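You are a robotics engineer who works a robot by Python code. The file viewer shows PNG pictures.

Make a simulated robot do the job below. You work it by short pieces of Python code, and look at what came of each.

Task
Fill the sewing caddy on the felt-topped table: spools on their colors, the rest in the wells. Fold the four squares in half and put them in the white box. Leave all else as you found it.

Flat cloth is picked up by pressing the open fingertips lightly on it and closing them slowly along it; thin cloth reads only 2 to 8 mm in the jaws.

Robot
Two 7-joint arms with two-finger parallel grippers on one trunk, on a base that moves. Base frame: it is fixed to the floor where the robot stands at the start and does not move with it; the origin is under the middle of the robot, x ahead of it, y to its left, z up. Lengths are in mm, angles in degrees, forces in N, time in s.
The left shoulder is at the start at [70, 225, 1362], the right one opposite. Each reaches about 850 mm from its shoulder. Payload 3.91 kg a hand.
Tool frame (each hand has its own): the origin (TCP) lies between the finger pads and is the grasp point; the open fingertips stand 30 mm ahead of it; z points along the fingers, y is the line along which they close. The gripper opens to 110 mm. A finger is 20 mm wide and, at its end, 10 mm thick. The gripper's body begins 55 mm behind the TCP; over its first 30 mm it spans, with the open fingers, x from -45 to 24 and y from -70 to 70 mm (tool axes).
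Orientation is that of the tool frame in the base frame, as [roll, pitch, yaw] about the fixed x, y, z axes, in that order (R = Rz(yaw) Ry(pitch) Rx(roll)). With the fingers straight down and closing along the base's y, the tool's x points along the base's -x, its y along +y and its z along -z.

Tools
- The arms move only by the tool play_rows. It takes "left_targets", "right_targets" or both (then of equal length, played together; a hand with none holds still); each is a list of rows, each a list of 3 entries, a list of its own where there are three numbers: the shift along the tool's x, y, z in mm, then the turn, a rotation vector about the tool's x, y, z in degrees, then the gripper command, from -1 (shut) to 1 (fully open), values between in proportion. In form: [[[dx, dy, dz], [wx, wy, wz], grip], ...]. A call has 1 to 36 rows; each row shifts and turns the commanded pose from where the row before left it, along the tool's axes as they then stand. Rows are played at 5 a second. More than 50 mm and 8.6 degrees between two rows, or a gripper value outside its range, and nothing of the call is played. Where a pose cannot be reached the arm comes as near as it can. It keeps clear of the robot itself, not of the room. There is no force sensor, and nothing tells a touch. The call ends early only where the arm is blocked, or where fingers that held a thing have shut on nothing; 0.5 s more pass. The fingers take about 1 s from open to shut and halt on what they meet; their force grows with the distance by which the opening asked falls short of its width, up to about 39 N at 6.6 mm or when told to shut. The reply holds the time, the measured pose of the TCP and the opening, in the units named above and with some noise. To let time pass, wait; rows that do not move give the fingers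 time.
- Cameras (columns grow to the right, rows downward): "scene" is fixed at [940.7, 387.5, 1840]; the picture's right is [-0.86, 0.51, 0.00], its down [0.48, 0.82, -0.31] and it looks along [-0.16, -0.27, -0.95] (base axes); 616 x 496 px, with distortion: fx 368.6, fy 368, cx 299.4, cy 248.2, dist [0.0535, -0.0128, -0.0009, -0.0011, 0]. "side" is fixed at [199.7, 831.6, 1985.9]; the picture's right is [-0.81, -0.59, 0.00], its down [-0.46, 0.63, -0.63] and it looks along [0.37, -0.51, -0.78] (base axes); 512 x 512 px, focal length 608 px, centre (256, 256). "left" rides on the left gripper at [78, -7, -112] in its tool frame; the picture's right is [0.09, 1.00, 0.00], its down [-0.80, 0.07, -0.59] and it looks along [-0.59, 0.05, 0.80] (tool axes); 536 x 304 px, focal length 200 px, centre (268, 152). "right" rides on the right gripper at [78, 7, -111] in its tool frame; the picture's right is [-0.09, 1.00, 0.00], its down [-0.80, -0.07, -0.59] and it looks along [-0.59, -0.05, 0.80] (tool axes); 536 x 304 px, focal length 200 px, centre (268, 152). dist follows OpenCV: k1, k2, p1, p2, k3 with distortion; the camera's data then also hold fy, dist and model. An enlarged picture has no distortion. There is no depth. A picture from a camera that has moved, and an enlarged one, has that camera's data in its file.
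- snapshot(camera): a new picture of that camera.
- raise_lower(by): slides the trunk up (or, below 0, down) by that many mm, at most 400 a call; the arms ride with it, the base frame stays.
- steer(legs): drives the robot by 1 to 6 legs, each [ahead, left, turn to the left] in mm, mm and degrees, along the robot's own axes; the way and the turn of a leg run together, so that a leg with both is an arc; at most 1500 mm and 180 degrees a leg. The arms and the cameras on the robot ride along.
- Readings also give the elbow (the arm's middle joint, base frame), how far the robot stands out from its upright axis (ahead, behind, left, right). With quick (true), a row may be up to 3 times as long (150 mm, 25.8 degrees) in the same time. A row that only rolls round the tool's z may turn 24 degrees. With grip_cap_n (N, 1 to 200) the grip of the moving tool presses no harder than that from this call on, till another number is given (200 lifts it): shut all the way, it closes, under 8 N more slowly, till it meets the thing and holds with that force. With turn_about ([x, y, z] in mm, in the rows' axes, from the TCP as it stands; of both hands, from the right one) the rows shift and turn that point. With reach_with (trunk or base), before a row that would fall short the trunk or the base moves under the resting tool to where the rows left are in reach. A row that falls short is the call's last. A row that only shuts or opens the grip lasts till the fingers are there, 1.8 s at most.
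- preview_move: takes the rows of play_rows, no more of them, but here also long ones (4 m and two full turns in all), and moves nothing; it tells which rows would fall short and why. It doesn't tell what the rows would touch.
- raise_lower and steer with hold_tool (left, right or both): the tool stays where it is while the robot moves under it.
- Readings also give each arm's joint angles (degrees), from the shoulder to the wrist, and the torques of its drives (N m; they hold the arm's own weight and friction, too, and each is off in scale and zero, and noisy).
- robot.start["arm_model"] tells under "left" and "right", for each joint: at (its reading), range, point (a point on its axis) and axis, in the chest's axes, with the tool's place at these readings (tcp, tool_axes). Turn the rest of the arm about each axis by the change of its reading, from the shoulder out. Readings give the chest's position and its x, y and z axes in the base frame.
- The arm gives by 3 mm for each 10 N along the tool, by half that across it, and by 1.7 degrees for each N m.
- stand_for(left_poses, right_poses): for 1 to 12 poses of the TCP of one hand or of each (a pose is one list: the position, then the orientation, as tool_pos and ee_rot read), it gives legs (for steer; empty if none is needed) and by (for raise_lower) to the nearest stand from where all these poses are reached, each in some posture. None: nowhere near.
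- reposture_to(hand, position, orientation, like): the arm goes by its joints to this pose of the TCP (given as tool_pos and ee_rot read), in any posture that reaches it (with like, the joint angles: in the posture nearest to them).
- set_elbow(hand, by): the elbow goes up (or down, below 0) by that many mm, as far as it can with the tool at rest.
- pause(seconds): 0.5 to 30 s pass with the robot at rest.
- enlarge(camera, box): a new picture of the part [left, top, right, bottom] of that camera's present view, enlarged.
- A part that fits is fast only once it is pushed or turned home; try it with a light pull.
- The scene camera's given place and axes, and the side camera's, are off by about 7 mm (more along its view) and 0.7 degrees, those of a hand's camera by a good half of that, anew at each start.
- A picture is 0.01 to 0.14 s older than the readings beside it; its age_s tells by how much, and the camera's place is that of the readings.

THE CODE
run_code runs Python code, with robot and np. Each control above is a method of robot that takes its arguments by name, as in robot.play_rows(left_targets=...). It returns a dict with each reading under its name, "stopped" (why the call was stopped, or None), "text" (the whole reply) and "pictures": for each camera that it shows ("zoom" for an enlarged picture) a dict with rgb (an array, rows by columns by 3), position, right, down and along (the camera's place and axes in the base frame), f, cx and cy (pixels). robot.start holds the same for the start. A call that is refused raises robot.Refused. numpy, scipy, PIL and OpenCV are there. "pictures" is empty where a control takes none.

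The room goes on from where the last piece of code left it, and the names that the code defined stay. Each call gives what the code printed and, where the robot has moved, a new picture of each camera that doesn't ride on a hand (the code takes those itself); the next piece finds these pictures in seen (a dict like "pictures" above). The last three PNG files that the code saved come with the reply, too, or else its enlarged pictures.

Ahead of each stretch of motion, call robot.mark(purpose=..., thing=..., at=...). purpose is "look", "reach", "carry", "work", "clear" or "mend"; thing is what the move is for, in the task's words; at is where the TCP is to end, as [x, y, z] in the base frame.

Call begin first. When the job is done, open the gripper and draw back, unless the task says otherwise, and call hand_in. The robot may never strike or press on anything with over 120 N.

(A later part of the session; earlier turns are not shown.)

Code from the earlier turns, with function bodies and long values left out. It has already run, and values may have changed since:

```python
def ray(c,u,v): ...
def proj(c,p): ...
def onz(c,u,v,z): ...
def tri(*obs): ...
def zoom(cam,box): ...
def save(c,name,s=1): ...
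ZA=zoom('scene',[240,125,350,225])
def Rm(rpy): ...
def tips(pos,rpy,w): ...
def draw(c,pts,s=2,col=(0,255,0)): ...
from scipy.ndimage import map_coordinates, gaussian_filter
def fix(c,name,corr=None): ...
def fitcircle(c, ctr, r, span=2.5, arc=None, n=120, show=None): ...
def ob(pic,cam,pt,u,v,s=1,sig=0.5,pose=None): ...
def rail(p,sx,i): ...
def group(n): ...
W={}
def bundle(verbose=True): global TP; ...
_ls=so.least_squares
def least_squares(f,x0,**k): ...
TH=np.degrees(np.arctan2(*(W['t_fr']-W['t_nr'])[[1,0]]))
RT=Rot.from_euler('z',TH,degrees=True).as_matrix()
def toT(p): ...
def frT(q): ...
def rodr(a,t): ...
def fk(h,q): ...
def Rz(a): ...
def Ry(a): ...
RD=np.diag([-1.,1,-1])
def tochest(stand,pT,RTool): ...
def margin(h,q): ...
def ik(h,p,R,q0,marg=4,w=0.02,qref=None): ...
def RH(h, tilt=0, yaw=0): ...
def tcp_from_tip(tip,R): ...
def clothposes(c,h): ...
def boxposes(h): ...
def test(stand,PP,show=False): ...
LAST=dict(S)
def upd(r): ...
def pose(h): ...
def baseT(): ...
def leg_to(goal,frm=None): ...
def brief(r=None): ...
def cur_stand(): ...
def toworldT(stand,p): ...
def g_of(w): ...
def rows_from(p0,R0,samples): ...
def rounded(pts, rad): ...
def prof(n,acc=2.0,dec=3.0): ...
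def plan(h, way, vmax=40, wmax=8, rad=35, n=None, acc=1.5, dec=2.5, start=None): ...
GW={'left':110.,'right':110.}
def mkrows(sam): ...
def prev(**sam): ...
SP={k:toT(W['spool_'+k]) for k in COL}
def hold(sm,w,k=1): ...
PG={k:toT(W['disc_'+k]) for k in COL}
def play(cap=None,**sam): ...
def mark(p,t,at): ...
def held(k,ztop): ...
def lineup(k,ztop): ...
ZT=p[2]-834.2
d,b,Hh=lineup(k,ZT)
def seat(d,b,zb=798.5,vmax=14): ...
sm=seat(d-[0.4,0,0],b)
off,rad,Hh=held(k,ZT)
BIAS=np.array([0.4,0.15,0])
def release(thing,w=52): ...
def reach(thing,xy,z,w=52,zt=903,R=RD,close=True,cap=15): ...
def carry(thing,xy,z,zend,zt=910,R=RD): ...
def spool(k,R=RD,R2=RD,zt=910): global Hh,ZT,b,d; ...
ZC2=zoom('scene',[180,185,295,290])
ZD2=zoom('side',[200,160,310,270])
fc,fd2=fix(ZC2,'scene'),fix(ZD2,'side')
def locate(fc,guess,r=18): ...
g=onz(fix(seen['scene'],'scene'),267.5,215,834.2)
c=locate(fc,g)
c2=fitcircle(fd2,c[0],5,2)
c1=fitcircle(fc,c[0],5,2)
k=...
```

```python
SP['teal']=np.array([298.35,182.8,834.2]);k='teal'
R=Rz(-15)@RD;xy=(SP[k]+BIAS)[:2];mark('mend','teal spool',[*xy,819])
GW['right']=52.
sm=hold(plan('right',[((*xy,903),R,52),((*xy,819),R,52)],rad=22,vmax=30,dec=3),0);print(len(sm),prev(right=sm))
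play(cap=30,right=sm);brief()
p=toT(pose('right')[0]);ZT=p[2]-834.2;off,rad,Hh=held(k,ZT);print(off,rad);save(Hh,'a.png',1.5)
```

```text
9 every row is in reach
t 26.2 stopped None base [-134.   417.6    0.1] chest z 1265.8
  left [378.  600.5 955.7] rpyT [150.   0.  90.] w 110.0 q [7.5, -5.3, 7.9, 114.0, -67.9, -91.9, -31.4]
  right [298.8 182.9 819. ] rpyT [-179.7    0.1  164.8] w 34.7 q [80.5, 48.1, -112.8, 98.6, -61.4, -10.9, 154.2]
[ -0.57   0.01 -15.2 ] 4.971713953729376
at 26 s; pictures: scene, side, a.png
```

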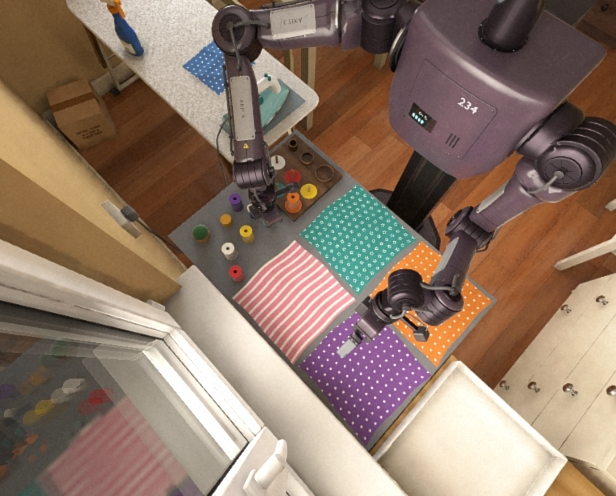

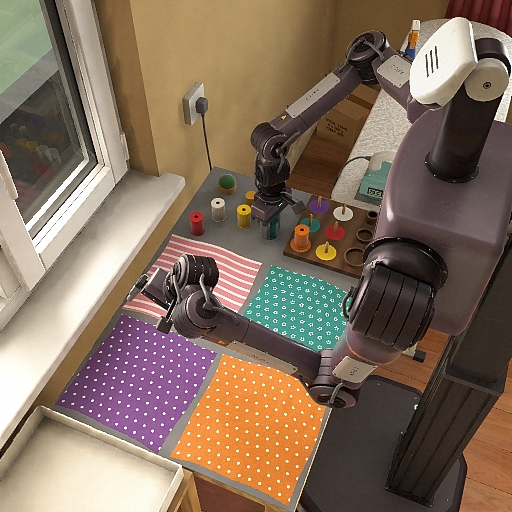

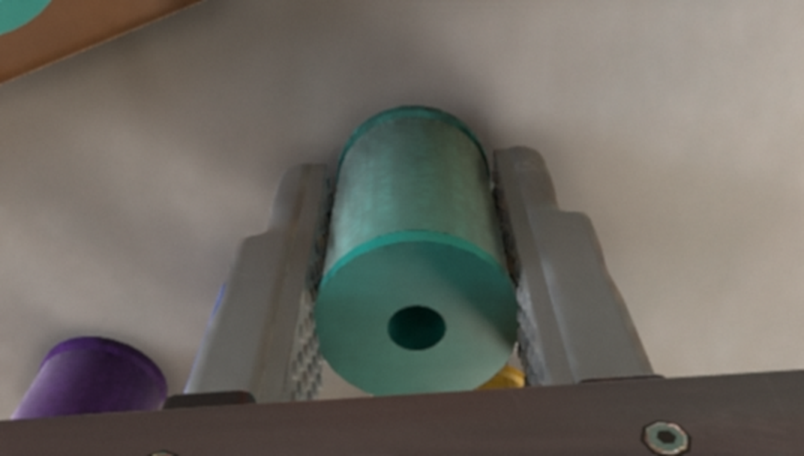

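```python
def carry(thing,xy,z,zend,zt=910,R=RD,cap=200,vmax=36):
    p=toT(pose('right')[0]);Rc=RT.T@pose('right')[1];mark('carry',thing,[*xy,zend])
    sm=plan('right',[((p[0],p[1],zt),Rc,0),((*xy,zt),R,0),((*xy,z),R,0)],rad=[22,22],vmax=vmax,acc=2,dec=3)
    t=prev(right=sm)
    if t!='every row is in reach': print(t);return False
    r=play(cap=cap,right=sm);return not r['stopped']
if carry('teal spool',(PG[k]+BIAS)[:2]+[off[0],-off[1]],884,838.5,zt=908):
    brief();d,b,Hh=lineup(k,ZT);save(Hh,'a.png',1.5)
```

```text
t 28.4 stopped None base [-134.   417.6    0.1] chest z 1266.2
  left [378.  600.4 955.8] rpyT [150.   0.  90.] w 110.0 q [7.5, -5.1, 7.8, 113.8, -67.9, -91.8, -31.3]
  right [209.8 127.6 884. ] rpyT [179.6   0.1 179.7] w 34.3 q [88.1, 72.1, -113.6, 122.5, -68.0, -13.8, 137.9]
 in hand [ -0.54   0.09 -15.2 ] 4.96  disc [210.73 128.37 798.48] 25.99 0.07  bottom(axis) [210.42 127.99 844.2 ]  bottom edge u 211.72 128.03
at 28 s; pictures: scene, side, a.png
```

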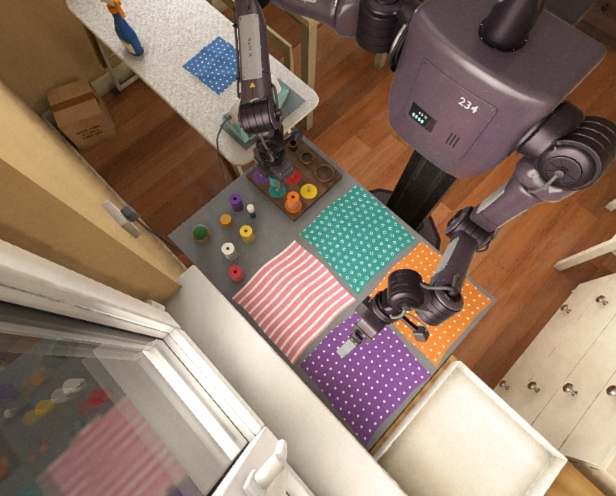

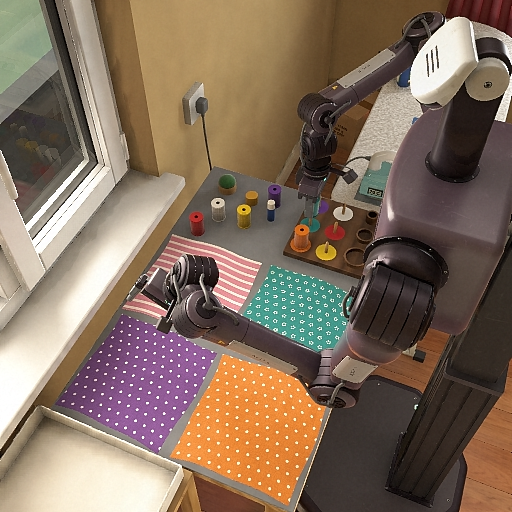

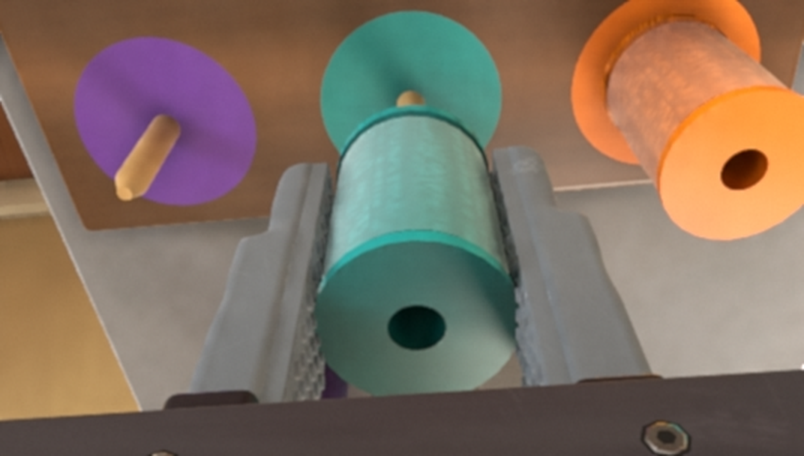

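```python
def put(k,db=(0.3,0,0)):
    mark('carry',k+' spool',[d[0],d[1],838.5])
    r=play(right=seat(d-np.array(db),b))
    off,rad,_=held(k,ZT);p=toT(pose('right')[0]);print('seated',p,off,round(rad,2),LAST['right_width'])
    if r['stopped'] or abs(rad-5)>0.12 or p[2]-ZT>855: print('not seated?');return False
    release(k+' spool');return True
def spool(k,R=RD,R2=RD,zt=910):
    global ZT,d,b,Hh
    if not reach(k+' spool',(SP[k]+BIAS)[:2],819.5,R=R,cap=200): return
    p=toT(pose('right')[0]);ZT=p[2]-834.2;off,rad,Hh=held(k,ZT);print('grasp',p,LAST['right_width'],off,rad)
    if not(32<LAST['right_width']<35.4) or np.abs(off[:2]).max()>3: print('check!');save(Hh,'a.png',1.5);return
    o=R2@off
    if not carry(k+' spool',(PG[k]+BIAS)[:2]-o[:2],899+ZT,838.5,zt=zt,R=R2): return
    brief();d,b,Hh=lineup(k,ZT);save(Hh,'a.png',1.5)
if put('teal'): spool('purple',R=Rz(-20)@RD,R2=Rz(-10)@RD,zt=908)
```

```text
seated [209.92 128.53 839.1 ] [ -0.59   0.04 -15.2 ] 4.96 34.3
grasp [332.03  75.73 819.5 ] 34.7 [ -0.18   0.   -14.7 ] 4.983059451748072
t 36.2 stopped None base [-134.   417.6    0.1] chest z 1266.5
  left [378.  600.4 955.8] rpyT [150.   0.  90.] w 110.0 q [7.5, -5.0, 7.8, 113.8, -67.9, -91.7, -31.2]
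  right [210.4  57.  884.3] rpyT [-179.9    0.   169.6] w 34.7 q [88.4, 82.1, -112.9, 117.7, -68.2, -11.5, 133.7]
 in hand [ -0.34   0.02 -14.7 ] 4.98  disc [211.09  56.05 798.46] 26.08 0.04  bottom(axis) [210.73  56.92 844.  ]  bottom edge u 212.55 57.71
at 36 s; pictures: scene, side, a.png
```

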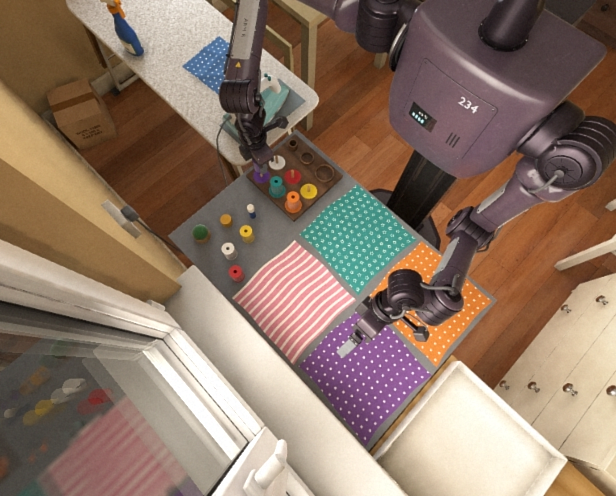

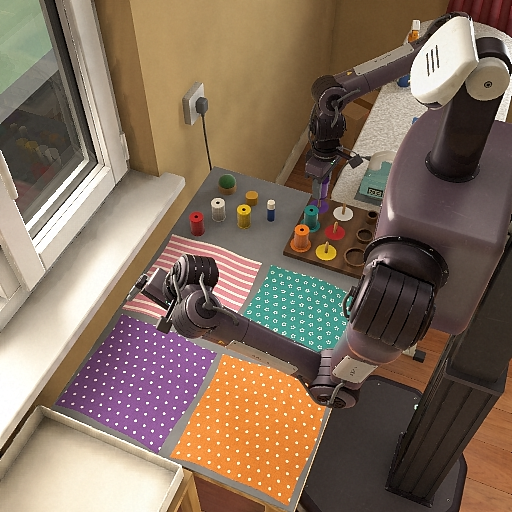

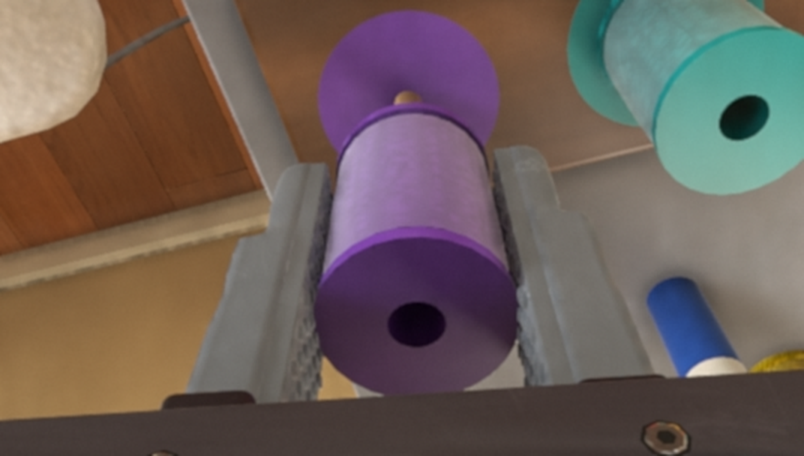

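```python
if put('purple'): spool('yellow',R=Rz(5)@RD,R2=Rz(12)@RD,zt=912)
```

```text
seated [209.51  56.33 839.4 ] [ -0.35   0.1  -14.7 ] 4.96 34.7
grasp [379.37 175.29 820.9 ] 35.1 [  0.87   0.18 -13.31] 5.002126492454345
t 45.3 stopped None base [-134.1  417.6    0.1] chest z 1267.0
  left [377.8 600.4 955.8] rpyT [149.9   0.   90. ] w 110.0 q [7.5, -4.8, 7.6, 113.8, -67.7, -91.5, -31.1]
  right [143.1 199.5 885.7] rpyT [ 179.7    0.  -167.9] w 35.1 q [84.2, 63.9, -114.4, 135.2, -69.7, -22.4, 145.6]
 in hand [  0.82   0.11 -13.3 ] 4.97  disc [142.98 200.48 798.48] 26.09 0.06  bottom(axis) [142.22 199.66 844.  ]  bottom edge u 143.05 199.76
at 45 s; pictures: scene, side, a.png
```

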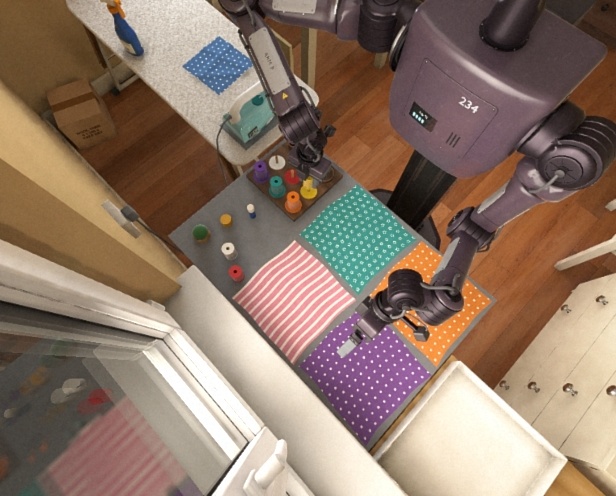

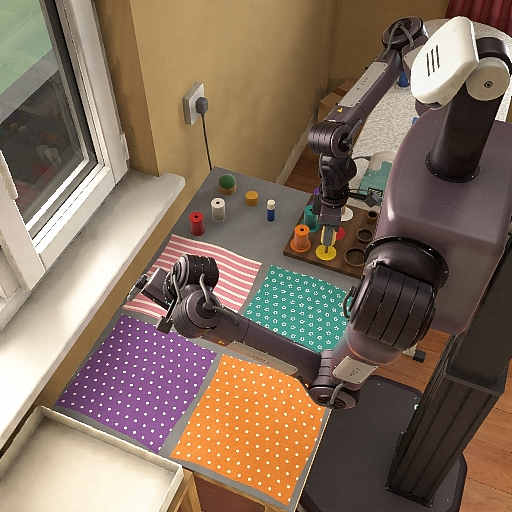

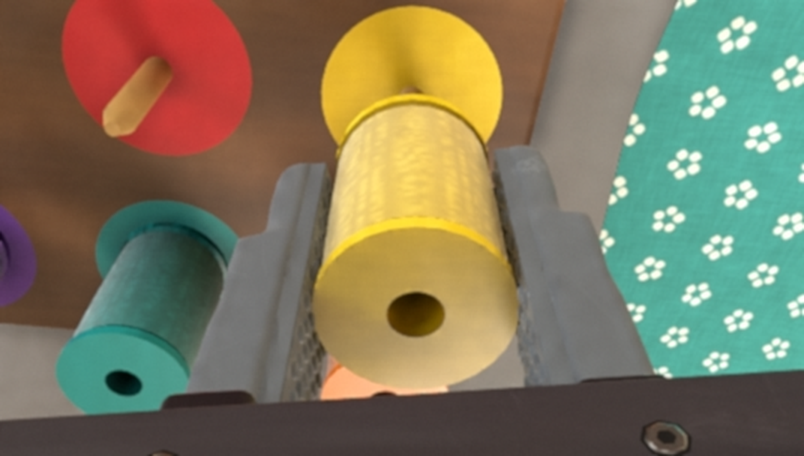

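```python
if put('yellow'): spool('white',R=Rz(3)@RD,R2=RD,zt=912)
```

```text
seated [143.59 200.73 840.9 ] [  0.78  -0.02 -13.3 ] 4.98 35.1
grasp [450.93 178.94 819.6 ] 34.3 [  0.58   0.   -14.6 ] 4.9925528375962696
t 56.2 stopped None base [-134.1  417.6    0.1] chest z 1266.0
  left [378.2 600.4 955.9] rpyT [150.   0.  90.] w 110.0 q [7.7, -5.2, 8.0, 113.6, -68.0, -91.8, -31.3]
  right [143.9  57.2 884.6] rpyT [179.8   0.1 179.9] w 34.3 q [87.0, 94.3, -114.8, 128.5, -67.2, -16.7, 120.8]
 in hand [  0.56   0.04 -14.6 ] 5.0  disc [143.21  56.27 798.45] 26.09 0.04  bottom(axis) [143.41  57.35 844.2 ]  bottom edge u 143.19 57.61
at 56 s; pictures: scene, side, a.png
```

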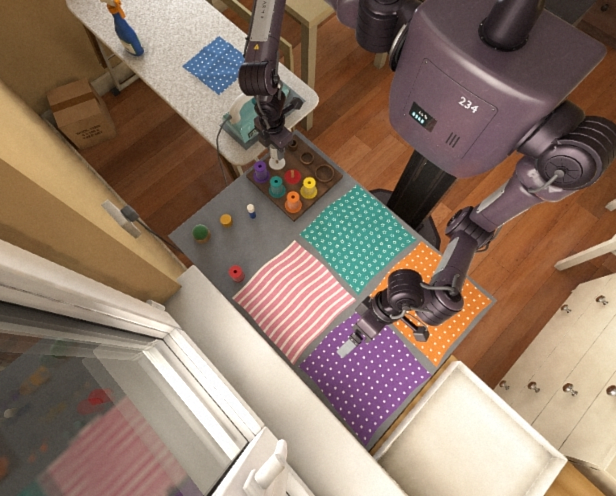

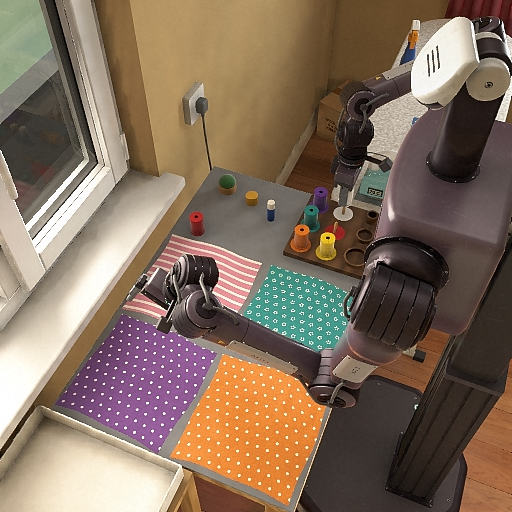

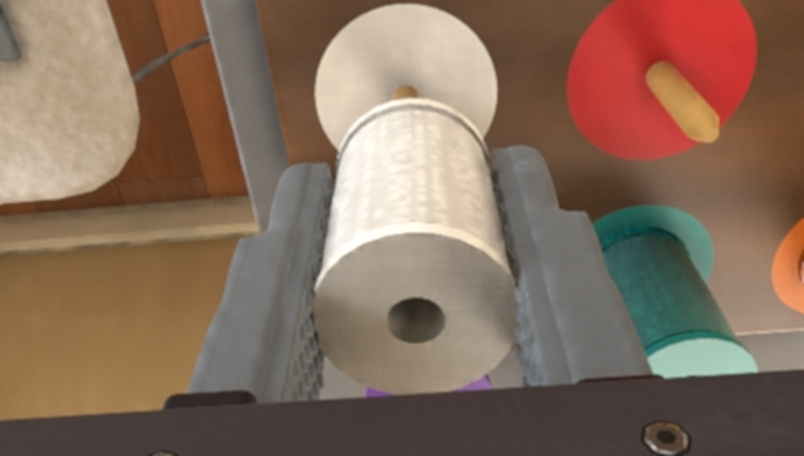

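```python
if put('white'): spool('red',R=RD,R2=RD,zt=912)
```

```text
seated [143.39  56.37 839.5 ] [  0.67   0.05 -14.6 ] 5.0 34.3
grasp [480.59 244.44 820.7 ] 34.7 [  1.57   0.03 -13.5 ] 4.9511292586735145
t 68.3 stopped None base [-134.1  417.6    0.1] chest z 1266.5
  left [378.3 600.4 955.8] rpyT [150.   0.  90.] w 110.0 q [7.7, -5.1, 7.9, 113.6, -68.4, -91.7, -30.8]
  right [144.2 129.7 884.9] rpyT [ 179.9   -0.1 -180. ] w 34.7 q [84.9, 80.7, -114.5, 133.6, -68.1, -20.6, 138.9]
 in hand [  1.62   0.07 -13.5 ] 4.91  disc [143.02 128.29 798.46] 26.03 0.06  bottom(axis) [142.5  129.86 843.4 ]  bottom edge u 144.81 129.72
at 68 s; pictures: scene, side, a.png
```

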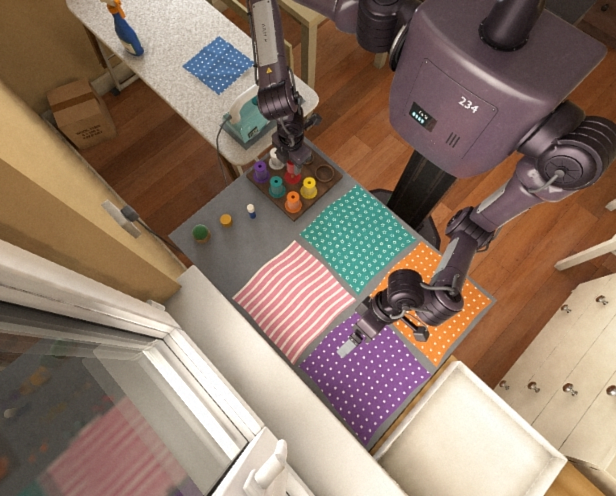

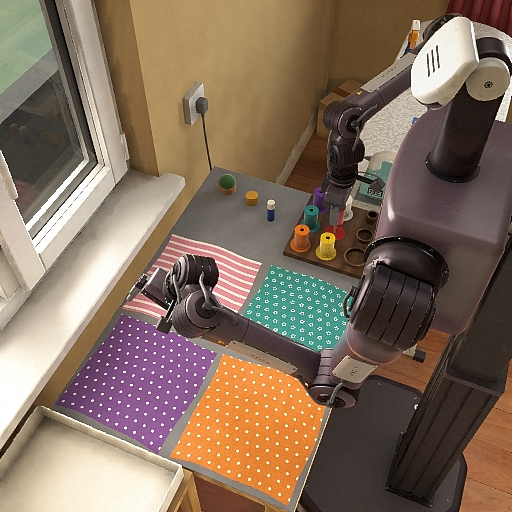

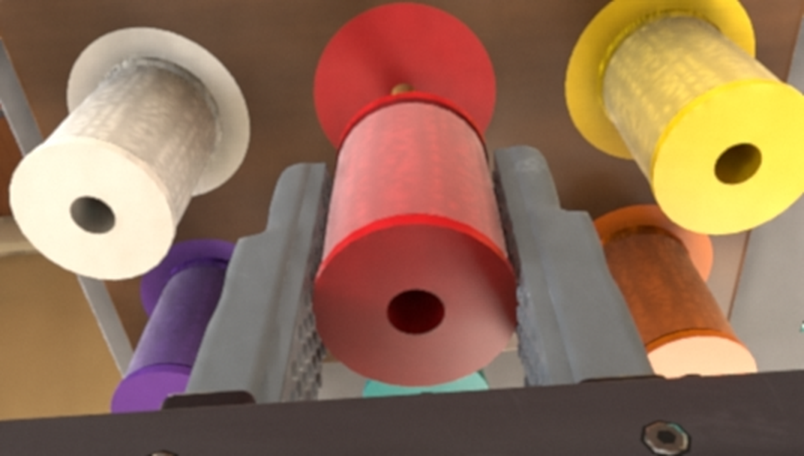

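```python
ZT=-12.6;d,b,Hh=lineup('red',ZT)
ZE=zoom('scene',[185,190,265,255]); ZF=zoom('side',[212,165,287,240]);fe,ff=fix(ZE,'scene'),fix(ZF,'side')
def cyl(cams,c0,r0,z0,z1,zr=(.25,.75)):
    # fit an upright cylinder to its side silhouettes
    c0=np.array(c0[:2],float);obs=[]
    for c in cams:
        img=gaussian_filter(c['rgb'].astype(float),(0.7,0.7,0));v=c0-c['position'][:2];v/=np.linalg.norm(v);n=np.array([-v[1],v[0]])
        for s in(-1,1):
            for z in np.linspace(z0+(z1-z0)*zr[0],z0+(z1-z0)*zr[1],10):
                rr=r0+np.linspace(-2.5,2.5,51);P=np.c_[c0+s*rr[:,None]*n,np.full(51,z)];uv=proj(c,P)-.5
                pr=np.stack([map_coordinates(img[...,k],[uv[:,1],uv[:,0]],order=1) for k in range(3)],-1)
                i=gaussian_filter(np.linalg.norm(np.gradient(pr,axis=0),axis=1),1.5).argmax()
                dd=P[i,:2]-c['position'][:2];dd/=np.linalg.norm(dd);obs.append((P[i,:2],s*np.array([-dd[1],dd[0]])))
    s=_ls(lambda q:[(p-q[:2])@n-q[2] for p,n in obs],[*c0,r0],loss='cauchy',f_scale=.2)
    return toT([*s.x[:2],0])[:2],s.x[2],np.median(abs(s.fun))
IT={}
for k,c0,r0,z1 in(('glue',[829.5,-85],9.3,820),('wax',[908.8,-105.7],16.3,803),('cushion',[994,-107.3],24.3,800)):
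    IT[k]=cyl([fe,ff],c0,r0,779.3,z1);print(k,IT[k])
def ring(k,z):
    t=np.linspace(0,6.28,40);return frT(np.c_[IT[k][0][0]+IT[k][1]*np.cos(t),IT[k][0][1]+IT[k][1]*np.sin(t),np.full(40,z)])
pts=np.vstack([ring('glue',779.2),ring('glue',843),ring('wax',779.2),ring('wax',805),ring('cushion',779.2),ring('cushion',803)])
save(draw(fe,pts),'a.png');save(draw(ff,pts),'b.png')
```

```text
in hand [  0.91   0.02 -12.6 ] 4.97  disc [143.02 128.29 798.46] 26.02 0.06  bottom(axis) [143.21 129.81 842.5 ]  bottom edge u 145.18 129.68
glue (array([318.83, 131.5 ]), np.float64(9.734166154459365), np.float64(0.0504326621584994))
wax (array([390.72,  92.42]), np.float64(16.930881079222797), np.float64(0.07956331176361786))
cushion (array([473.  ,  69.57]), np.float64(23.886457132815107), np.float64(0.44529162719139137))
at 68 s; pictures: a.png, b.png
```

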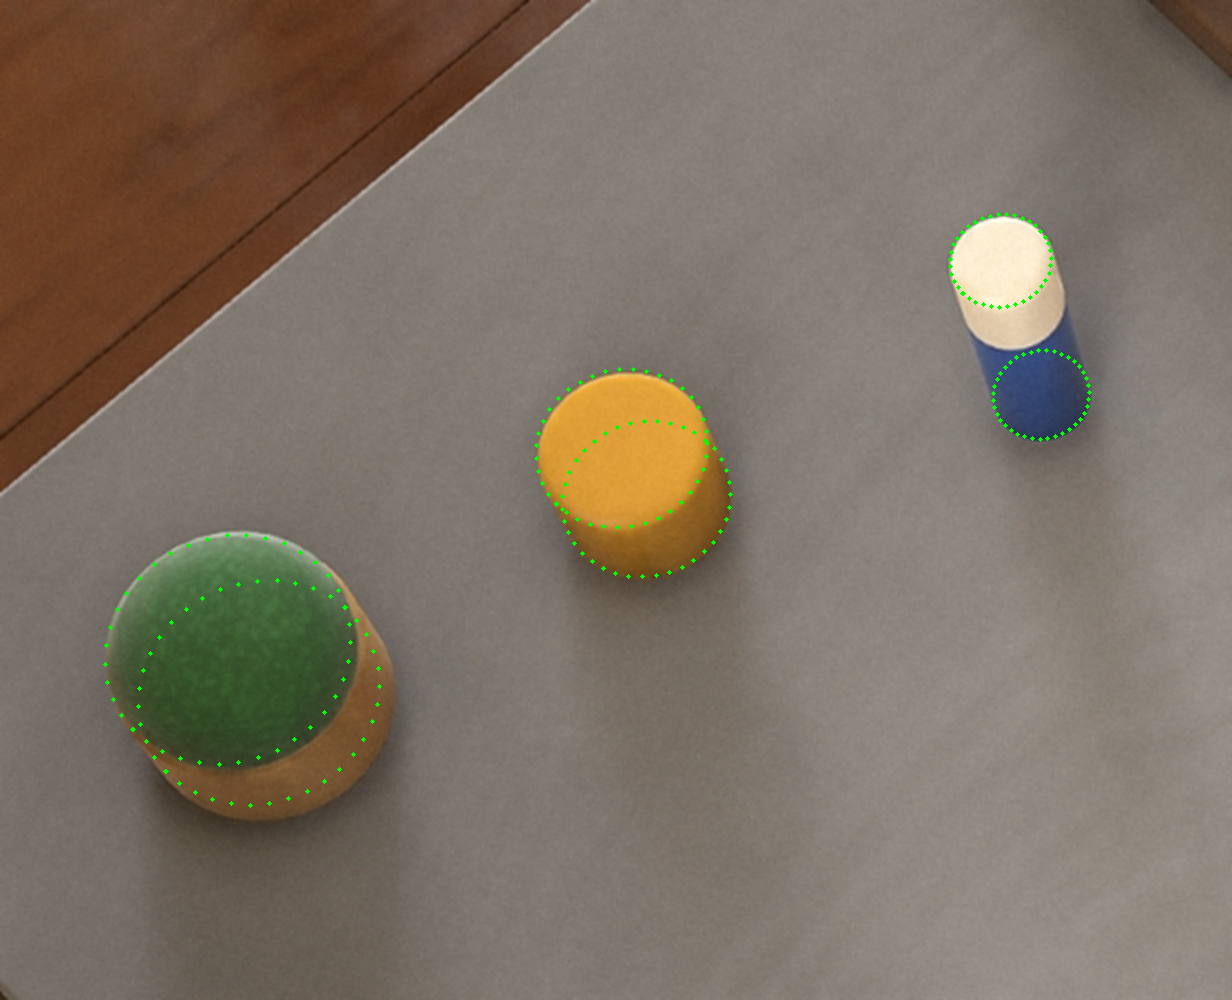

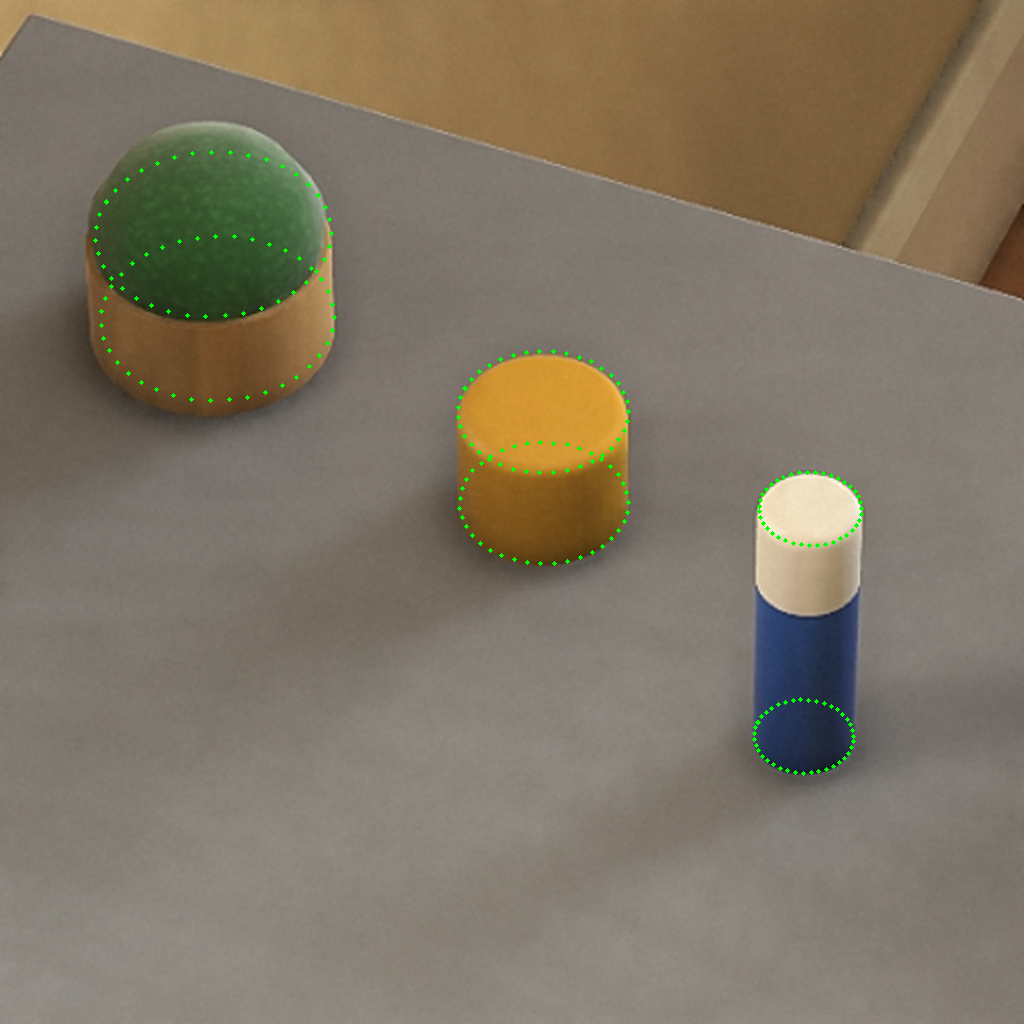

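```python
IT['cushion']=cyl([fe,ff],frT([473.3,70.8,0]),25,779.3,800);print(IT['cushion'])
WL={}
fa=fix(ZA,'scene')
for k,ri in(('s',11.2),('m',18.2),('l',26.2)):
    c=W['well_'+k].copy()
    if k=='l': c[2]=W['well_m'][2]
    WL[k]=toT(fitcircle(fa,c,ri,1.5)[0]);print(k,WL[k])
if put('red'):
    ok=reach('pincushion',IT['cushion'][0]+BIAS[:2],824.5,w=68,R=Rz(5)@RD,cap=200,zt=903)
    brief();Hh=zoom('right',[178,70,358,200]);save(Hh,'a.png',2)
```

```text
(array([474.13,  69.82]), np.float64(24.991662819983876), np.float64(0.1502010047821276))
s [ 66.4   52.37 822.17]
m [ 66.5  116.46 810.43]
l [ 66.44 194.36 810.43]
seated [143.4  128.58 840.9 ] [  0.95   0.04 -12.6 ] 4.98 34.7
t 75.8 stopped None base [-134.   417.6    0.1] chest z 1266.4
  left [378.5 600.8 955.7] rpyT [150.   0.  90.] w 110.0 q [7.5, -5.3, 8.0, 113.9, -68.6, -91.9, -30.8]
  right [475.1  68.  824. ] rpyT [ 179.7    0.1 -175.4] w 48.0 q [78.9, 27.5, -114.5, 37.2, -62.9, 16.8, 101.3]
at 76 s; pictures: scene, side, a.png
```

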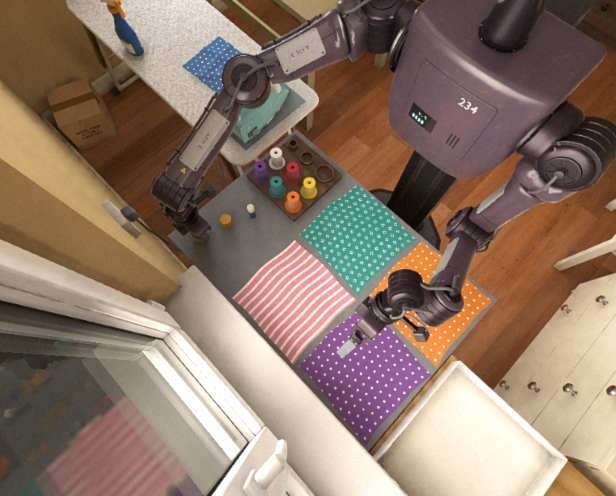

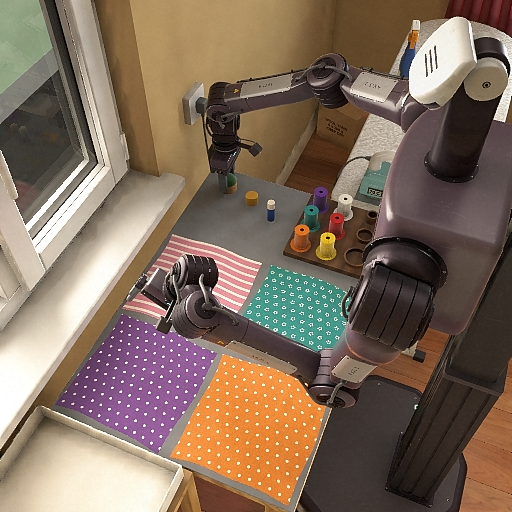

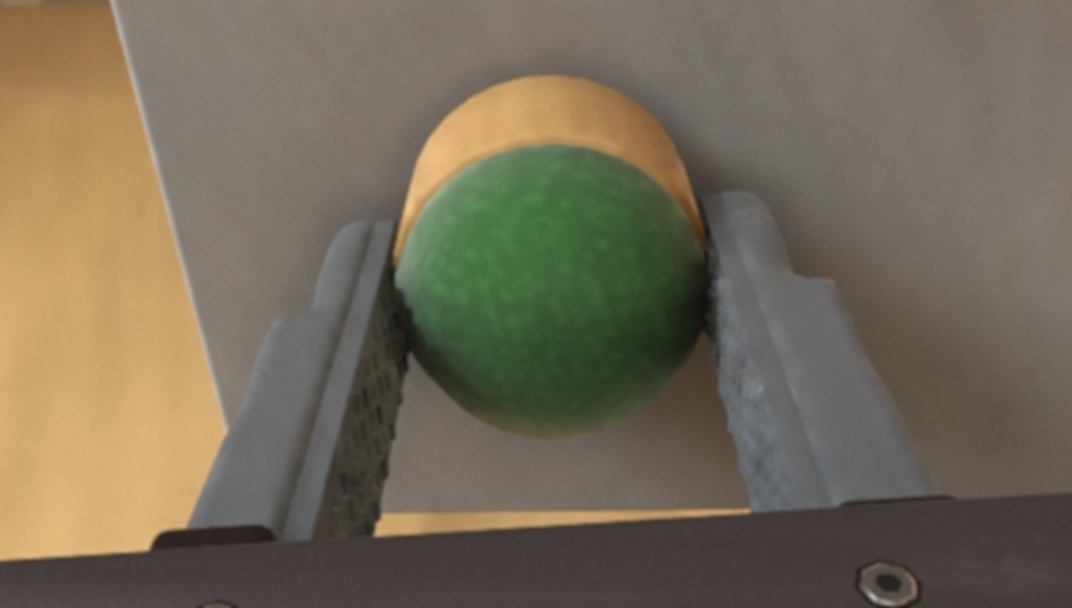

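```python
def edge_off(Hh,zb,r,y0=0,yaw=None):
    # near bottom edge of the held cylinder, in tool axes (zb = its bottom, along the tool's z)
    h=fix(Hh,'right');p,R=pose('right');img=gaussian_filter(h['rgb'].astype(float),(0.7,0.7,0));pts=[]
    for t in np.radians(np.linspace(-55,55,45)):
        rr=r+np.linspace(-3,3,61);Q=np.c_[rr*np.cos(t),rr*np.sin(t),np.full(61,zb)];uv=proj(h,p+Q@R.T)-.5
        pr=np.stack([map_coordinates(img[...,k],[uv[:,1],uv[:,0]],order=1) for k in range(3)],-1)
        pts.append(Q[gaussian_filter(np.linalg.norm(np.gradient(pr,axis=0),axis=1),1.5).argmax(),:2])
    pts=np.array(pts);s=_ls(lambda q:np.linalg.norm(pts-q,axis=1)-r,[0,0],loss='cauchy',f_scale=.2)
    return s.x,np.median(abs(s.fun))
p,R=pose('right');ZB_=p[2]-779.2
print(edge_off(Hh,ZB_,25),R.T@(frT([*IT['cushion'][0]+BIAS[:2],779.2])-p))
offc=np.array([0.5,0,ZB_]);R2=Rz(15)@RD
ok=carry('pincushion',(WL['l']+BIAS-R2@offc)[:2],810.4+4+ZB_,798.5+ZB_,zt=912,R=R2,vmax=38);brief()
Hh=zoom('right',[178,50,358,180]);save(Hh,'a.png',2);h=fix(Hh,'right')
print(edge_off(Hh,ZB_,25))
for rr in (26.2,30.4):
    c=fitcircle(h,frT(WL['l']),rr,1.8,arc=(TH+15+100,TH+15+260));print(toT(c[0]),c[1:])
save(zoom('scene',[295,145,355,200]),'b.png',1.5)
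```

```text
(array([ 1.48, -0.1 ]), np.float64(0.034088494347905396)) [ 0.45  1.74 44.81]
right hand would fall short: row 15 (row 15: joint 4 at its end (1 is at the shoulder); short by 34.0 mm and 1.0 degrees; another posture of the arm reaches the last pose; with reach_with the robot looks for a place from which the rows are in reach)
t 75.8 stopped None base [-134.   417.6    0.1] chest z 1266.4
  left [378.5 600.8 955.7] rpyT [150.   0.  90.] w 110.0 q [7.5, -5.3, 8.0, 113.9, -68.6, -91.9, -30.8]
  right [475.1  68.  824. ] rpyT [ 179.7    0.1 -175.4] w 48.0 q [78.9, 27.5, -114.5, 37.2, -62.9, 16.8, 101.3]
(array([ 1.46, -0.14]), np.float64(0.03462366629258895))
Traceback (most recent call last):
  File "code37", line 17, in <module>
    c=fitcircle(h,frT(WL['l']),rr,1.8,arc=(TH+15+100,TH+15+260));print(toT(c[0]),c[1:])
  File "code8", line 27, in fitcircle
    s=least_squares(lambda q:np.linalg.norm(pts-q[:2],axis=1)-q[2],[ctr[0],ctr[1],r],loss='cauchy',f_scale=0.2)
  File "code9", line 7, in least_squares
    return _ls(f,x0,**k)
  File "code8", line 27, in <lambda>
    s=least_squares(lambda q:np.linalg.norm(pts-q[:2],axis=1)-q[2],[ctr[0],ctr[1],r],loss='cauchy',f_scale=0.2)
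                                            ~~~^~~~~~
ValueError: operands could not be broadcast together with shapes (0,) (2,)
at 76 s; pictures: scene, side, a.png
```

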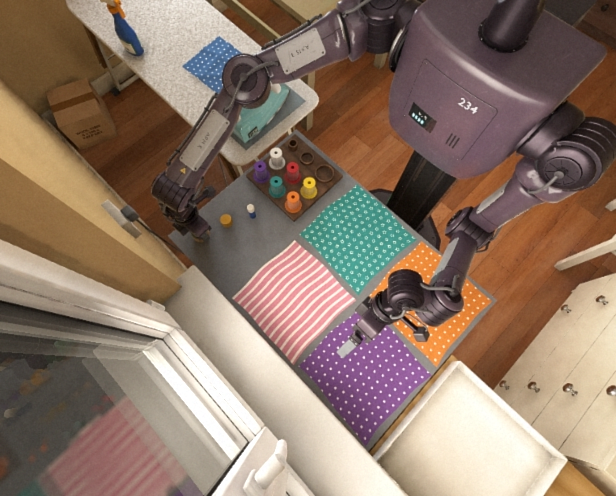

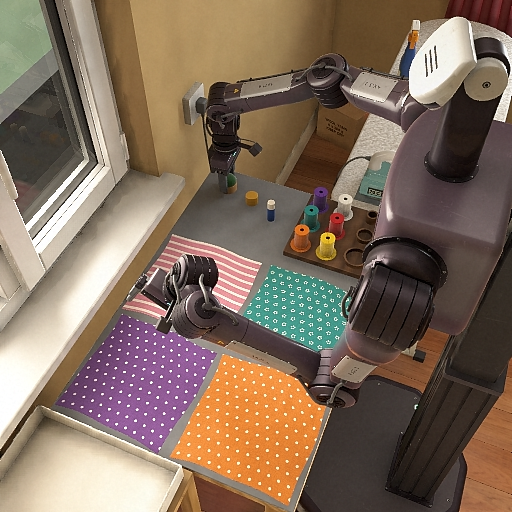

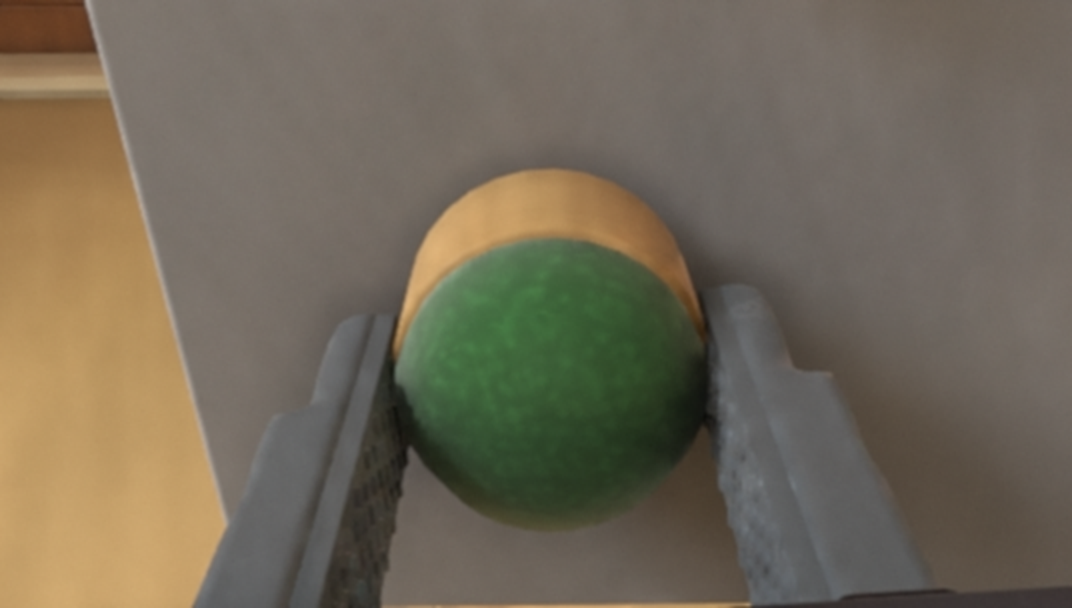

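```python
offc=np.array([1.0,0,ZB_]);R2=Rz(15)@RD
mark('carry','pincushion',[*WL['l'][:2],798.5+ZB_])
r=upd(robot.raise_lower(by=75));brief()
xy=(WL['l']+BIAS-R2@offc)[:2];p=toT(pose('right')[0]);Rc=RT.T@pose('right')[1]
sm=plan('right',[((p[0]-90,p[1]+25,914),Rc,0),((*xy,912),R2,0),((*xy,810.4+4+ZB_),R2,0)],rad=[40,20],vmax=38,acc=2,dec=3.5)
t=prev(right=sm);print(t)
if t=='every row is in reach':
    play(right=sm);brief()
    Hh=zoom('right',[178,50,358,180]);save(Hh,'a.png',2);h=fix(Hh,'right')
    print(edge_off(Hh,ZB_,25))
    for rr in (26.2,30.4):
        c=fitcircle(h,frT(WL['l']),rr,1.8,arc=(TH+15+100,TH+15+260));print(toT(c[0]),c[1:])
    save(zoom('scene',[295,145,355,200]),'b.png',1.5)
```

```text
t 77.3 stopped None base [-134.1  417.6    0.1] chest z 1341.0
  left [ 378.5  601.2 1029.4] rpyT [150.   0.  90.] w 110.0 q [7.3, -5.1, 7.8, 114.0, -67.8, -91.7, -31.3]
  right [474.5  67.8 898.1] rpyT [ 179.7    0.  -175.4] w 48.0 q [79.9, 27.5, -117.6, 38.5, -61.4, 18.7, 103.4]
every row is in reach
t 81.3 stopped None base [-134.1  417.6    0.1] chest z 1341.5
  left [ 378.   600.5 1030.7] rpyT [150.   0.  90.] w 110.0 q [7.5, -4.9, 7.7, 113.7, -67.8, -91.6, -31.1]
  right [ 66.8 194.1 859.7] rpyT [-179.9    0.2 -165. ] w 48.0 q [63.6, 64.6, -122.5, 128.8, -45.9, -41.9, 125.2]
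(array([ 1.68, -0.08]), np.float64(0.03154605392404264))
[ 67.57 193.98 810.43] (np.float64(25.838630408018105), 0.04227163388001287, 120)
[ 67.09 194.3  810.43] (np.float64(30.39973477012995), 0.07446447484238661, 113)
at 81 s; pictures: scene, side, a.png, b.png
```

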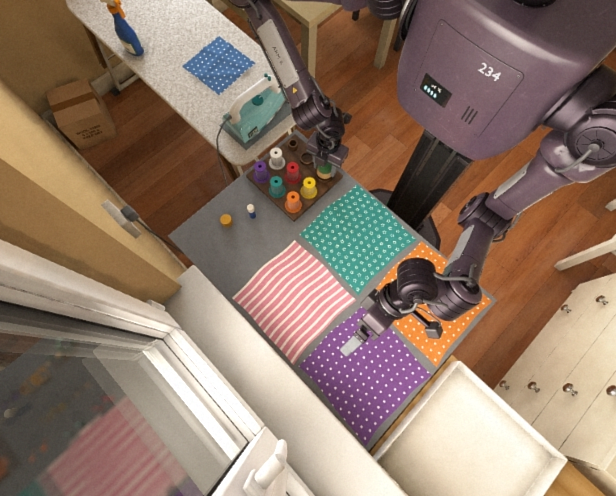

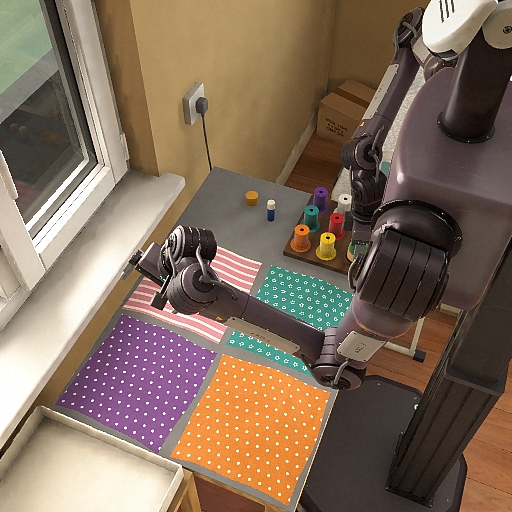

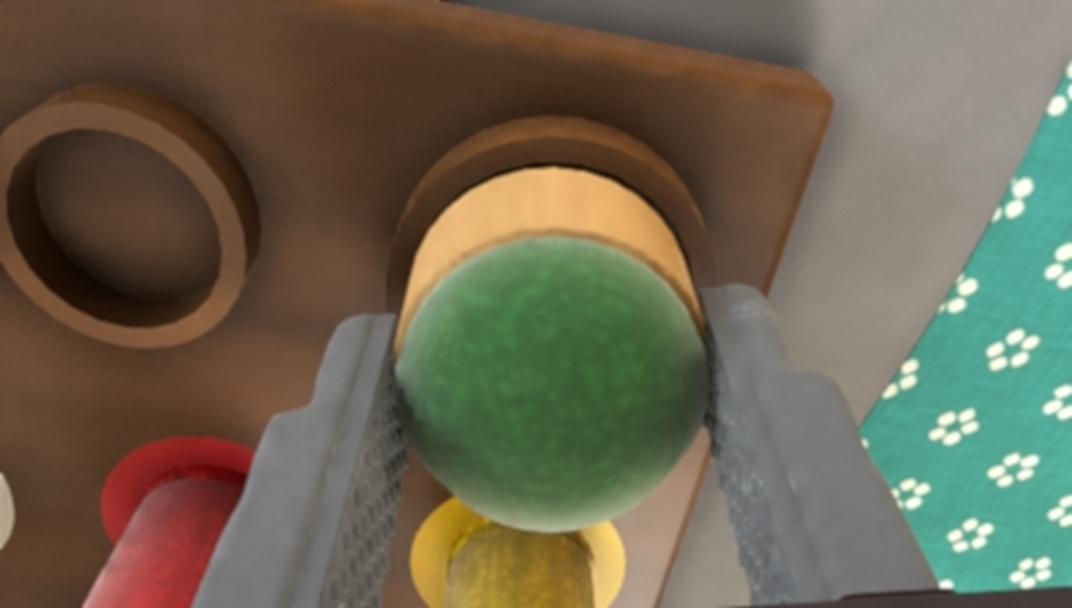

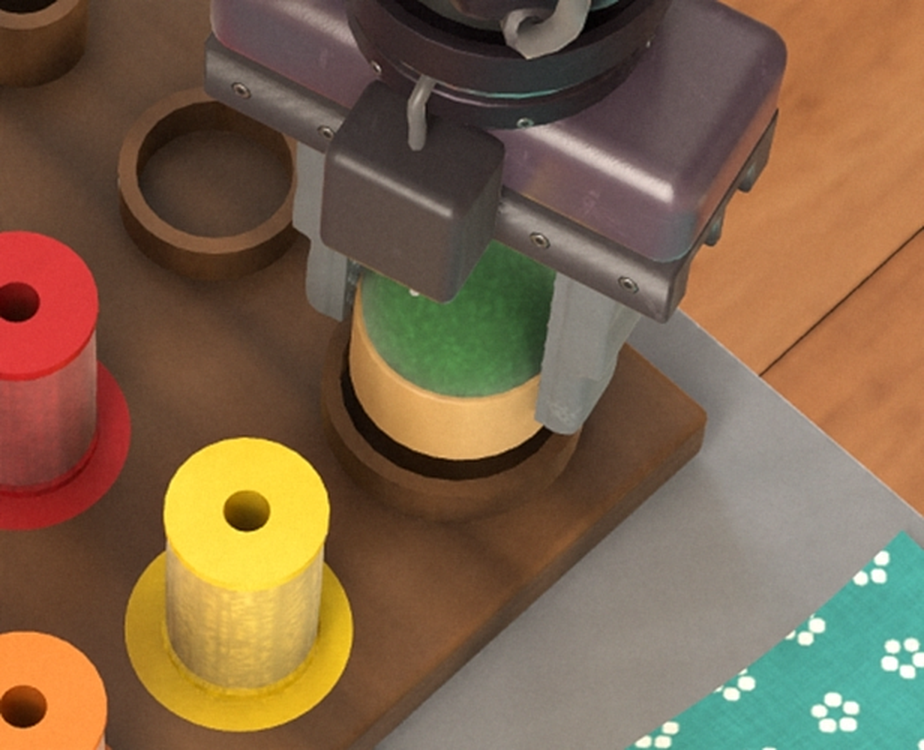

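```python
def arcfit(c,ctr,r,arc,span=2.5):
    img=gaussian_filter(c['rgb'].astype(float),(0.7,0.7,0));pts=[];ctr=np.array(ctr,float)
    for t in np.radians(np.linspace(*arc,50)):
        rr=r+np.linspace(-span,span,61);Q=ctr+np.c_[rr*np.cos(t),rr*np.sin(t),np.zeros(61)];uv=proj(c,Q)-.5
        pr=np.stack([map_coordinates(img[...,k],[uv[:,1],uv[:,0]],order=1) for k in range(3)],-1)
        pts.append(Q[gaussian_filter(np.linalg.norm(np.gradient(pr,axis=0),axis=1),1.5).argmax(),:2])
    pts=np.array(pts);s=_ls(lambda q:np.linalg.norm(pts-q,axis=1)-r,ctr[:2],loss='cauchy',f_scale=.2)
    return toT([*s.x,ctr[2]]),round(float(np.median(abs(s.fun))),2)
Zs=zoom('scene',[300,150,350,195]);zs=fix(Zs,'scene');p,R=pose('right')
bt=p+R@np.array([1.68,-0.08,ZB_]);print('hand cam',toT(bt))
print('scene bottom',arcfit(zs,bt,25,(TH-10,TH+80)),'top',arcfit(zs,bt+[0,0,24],25,(TH-10,TH+70),1.5))
print('scene well',arcfit(zs,frT(WL['l']),26.2,(TH-10,TH+80),1.5))
```

```text
hand cam [ 65.32 193.5  814.89]
scene bottom (array([ 64.88, 193.8 , 814.89]), 0.04) top (array([ 64.35, 192.32, 838.89]), 0.09)
scene well (array([ 66.49, 194.52, 810.43]), 0.06)
at 81 s; pictures: 154_zoom.png
```

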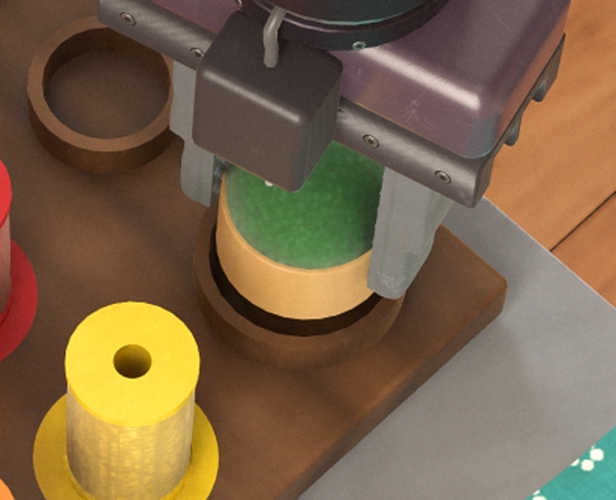

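```python
def sink(dxy,dz):
    p,R=pose('right');dd=RT@np.array([dxy[0],dxy[1],0]);sm=[(p+dd+[0,0,-1.0],R,0),(p+dd+[0,0,-3],R,0)]
    n=int(np.ceil((dz-3)/6))
    sm+=[(p+dd+[0,0,-3-(dz-3)*s],R,0) for s in prof(n,1,1.5)]
    return play(right=sm)
mark('carry','pincushion',[*WL['l'][:2],798.5+ZB_])
sink((1.7,0.75),814.9-798.6);brief()
Hh=zoom('right',[178,50,358,180]);save(Hh,'a.png',1.5);Zs=zoom('scene',[295,145,355,200]);save(Zs,'b.png',1.5);zs=fix(Zs,'scene')
print('well',arcfit(zs,frT(WL['l']),30.4,(TH-10,TH+80),1.5),toT(fitcircle(zs,frT(WL['m']),18.2,1.5,arc=(TH-120,TH+60))[0]))
```

```text
t 82.6 stopped None base [-134.   417.6    0.1] chest z 1341.6
  left [ 378.2  600.4 1030.7] rpyT [150.   0.  90.] w 110.0 q [7.5, -4.9, 7.7, 113.7, -67.8, -91.6, -31.1]
  right [ 69.  194.5 844.3] rpyT [-179.9    0.2 -164.9] w 48.0 q [61.8, 62.9, -122.7, 125.9, -43.0, -41.7, 123.3]
well (array([ 66.47, 194.37, 810.43]), 0.13) [ 66.5  116.51 810.43]
at 83 s; pictures: scene, side, a.png, b.png
```

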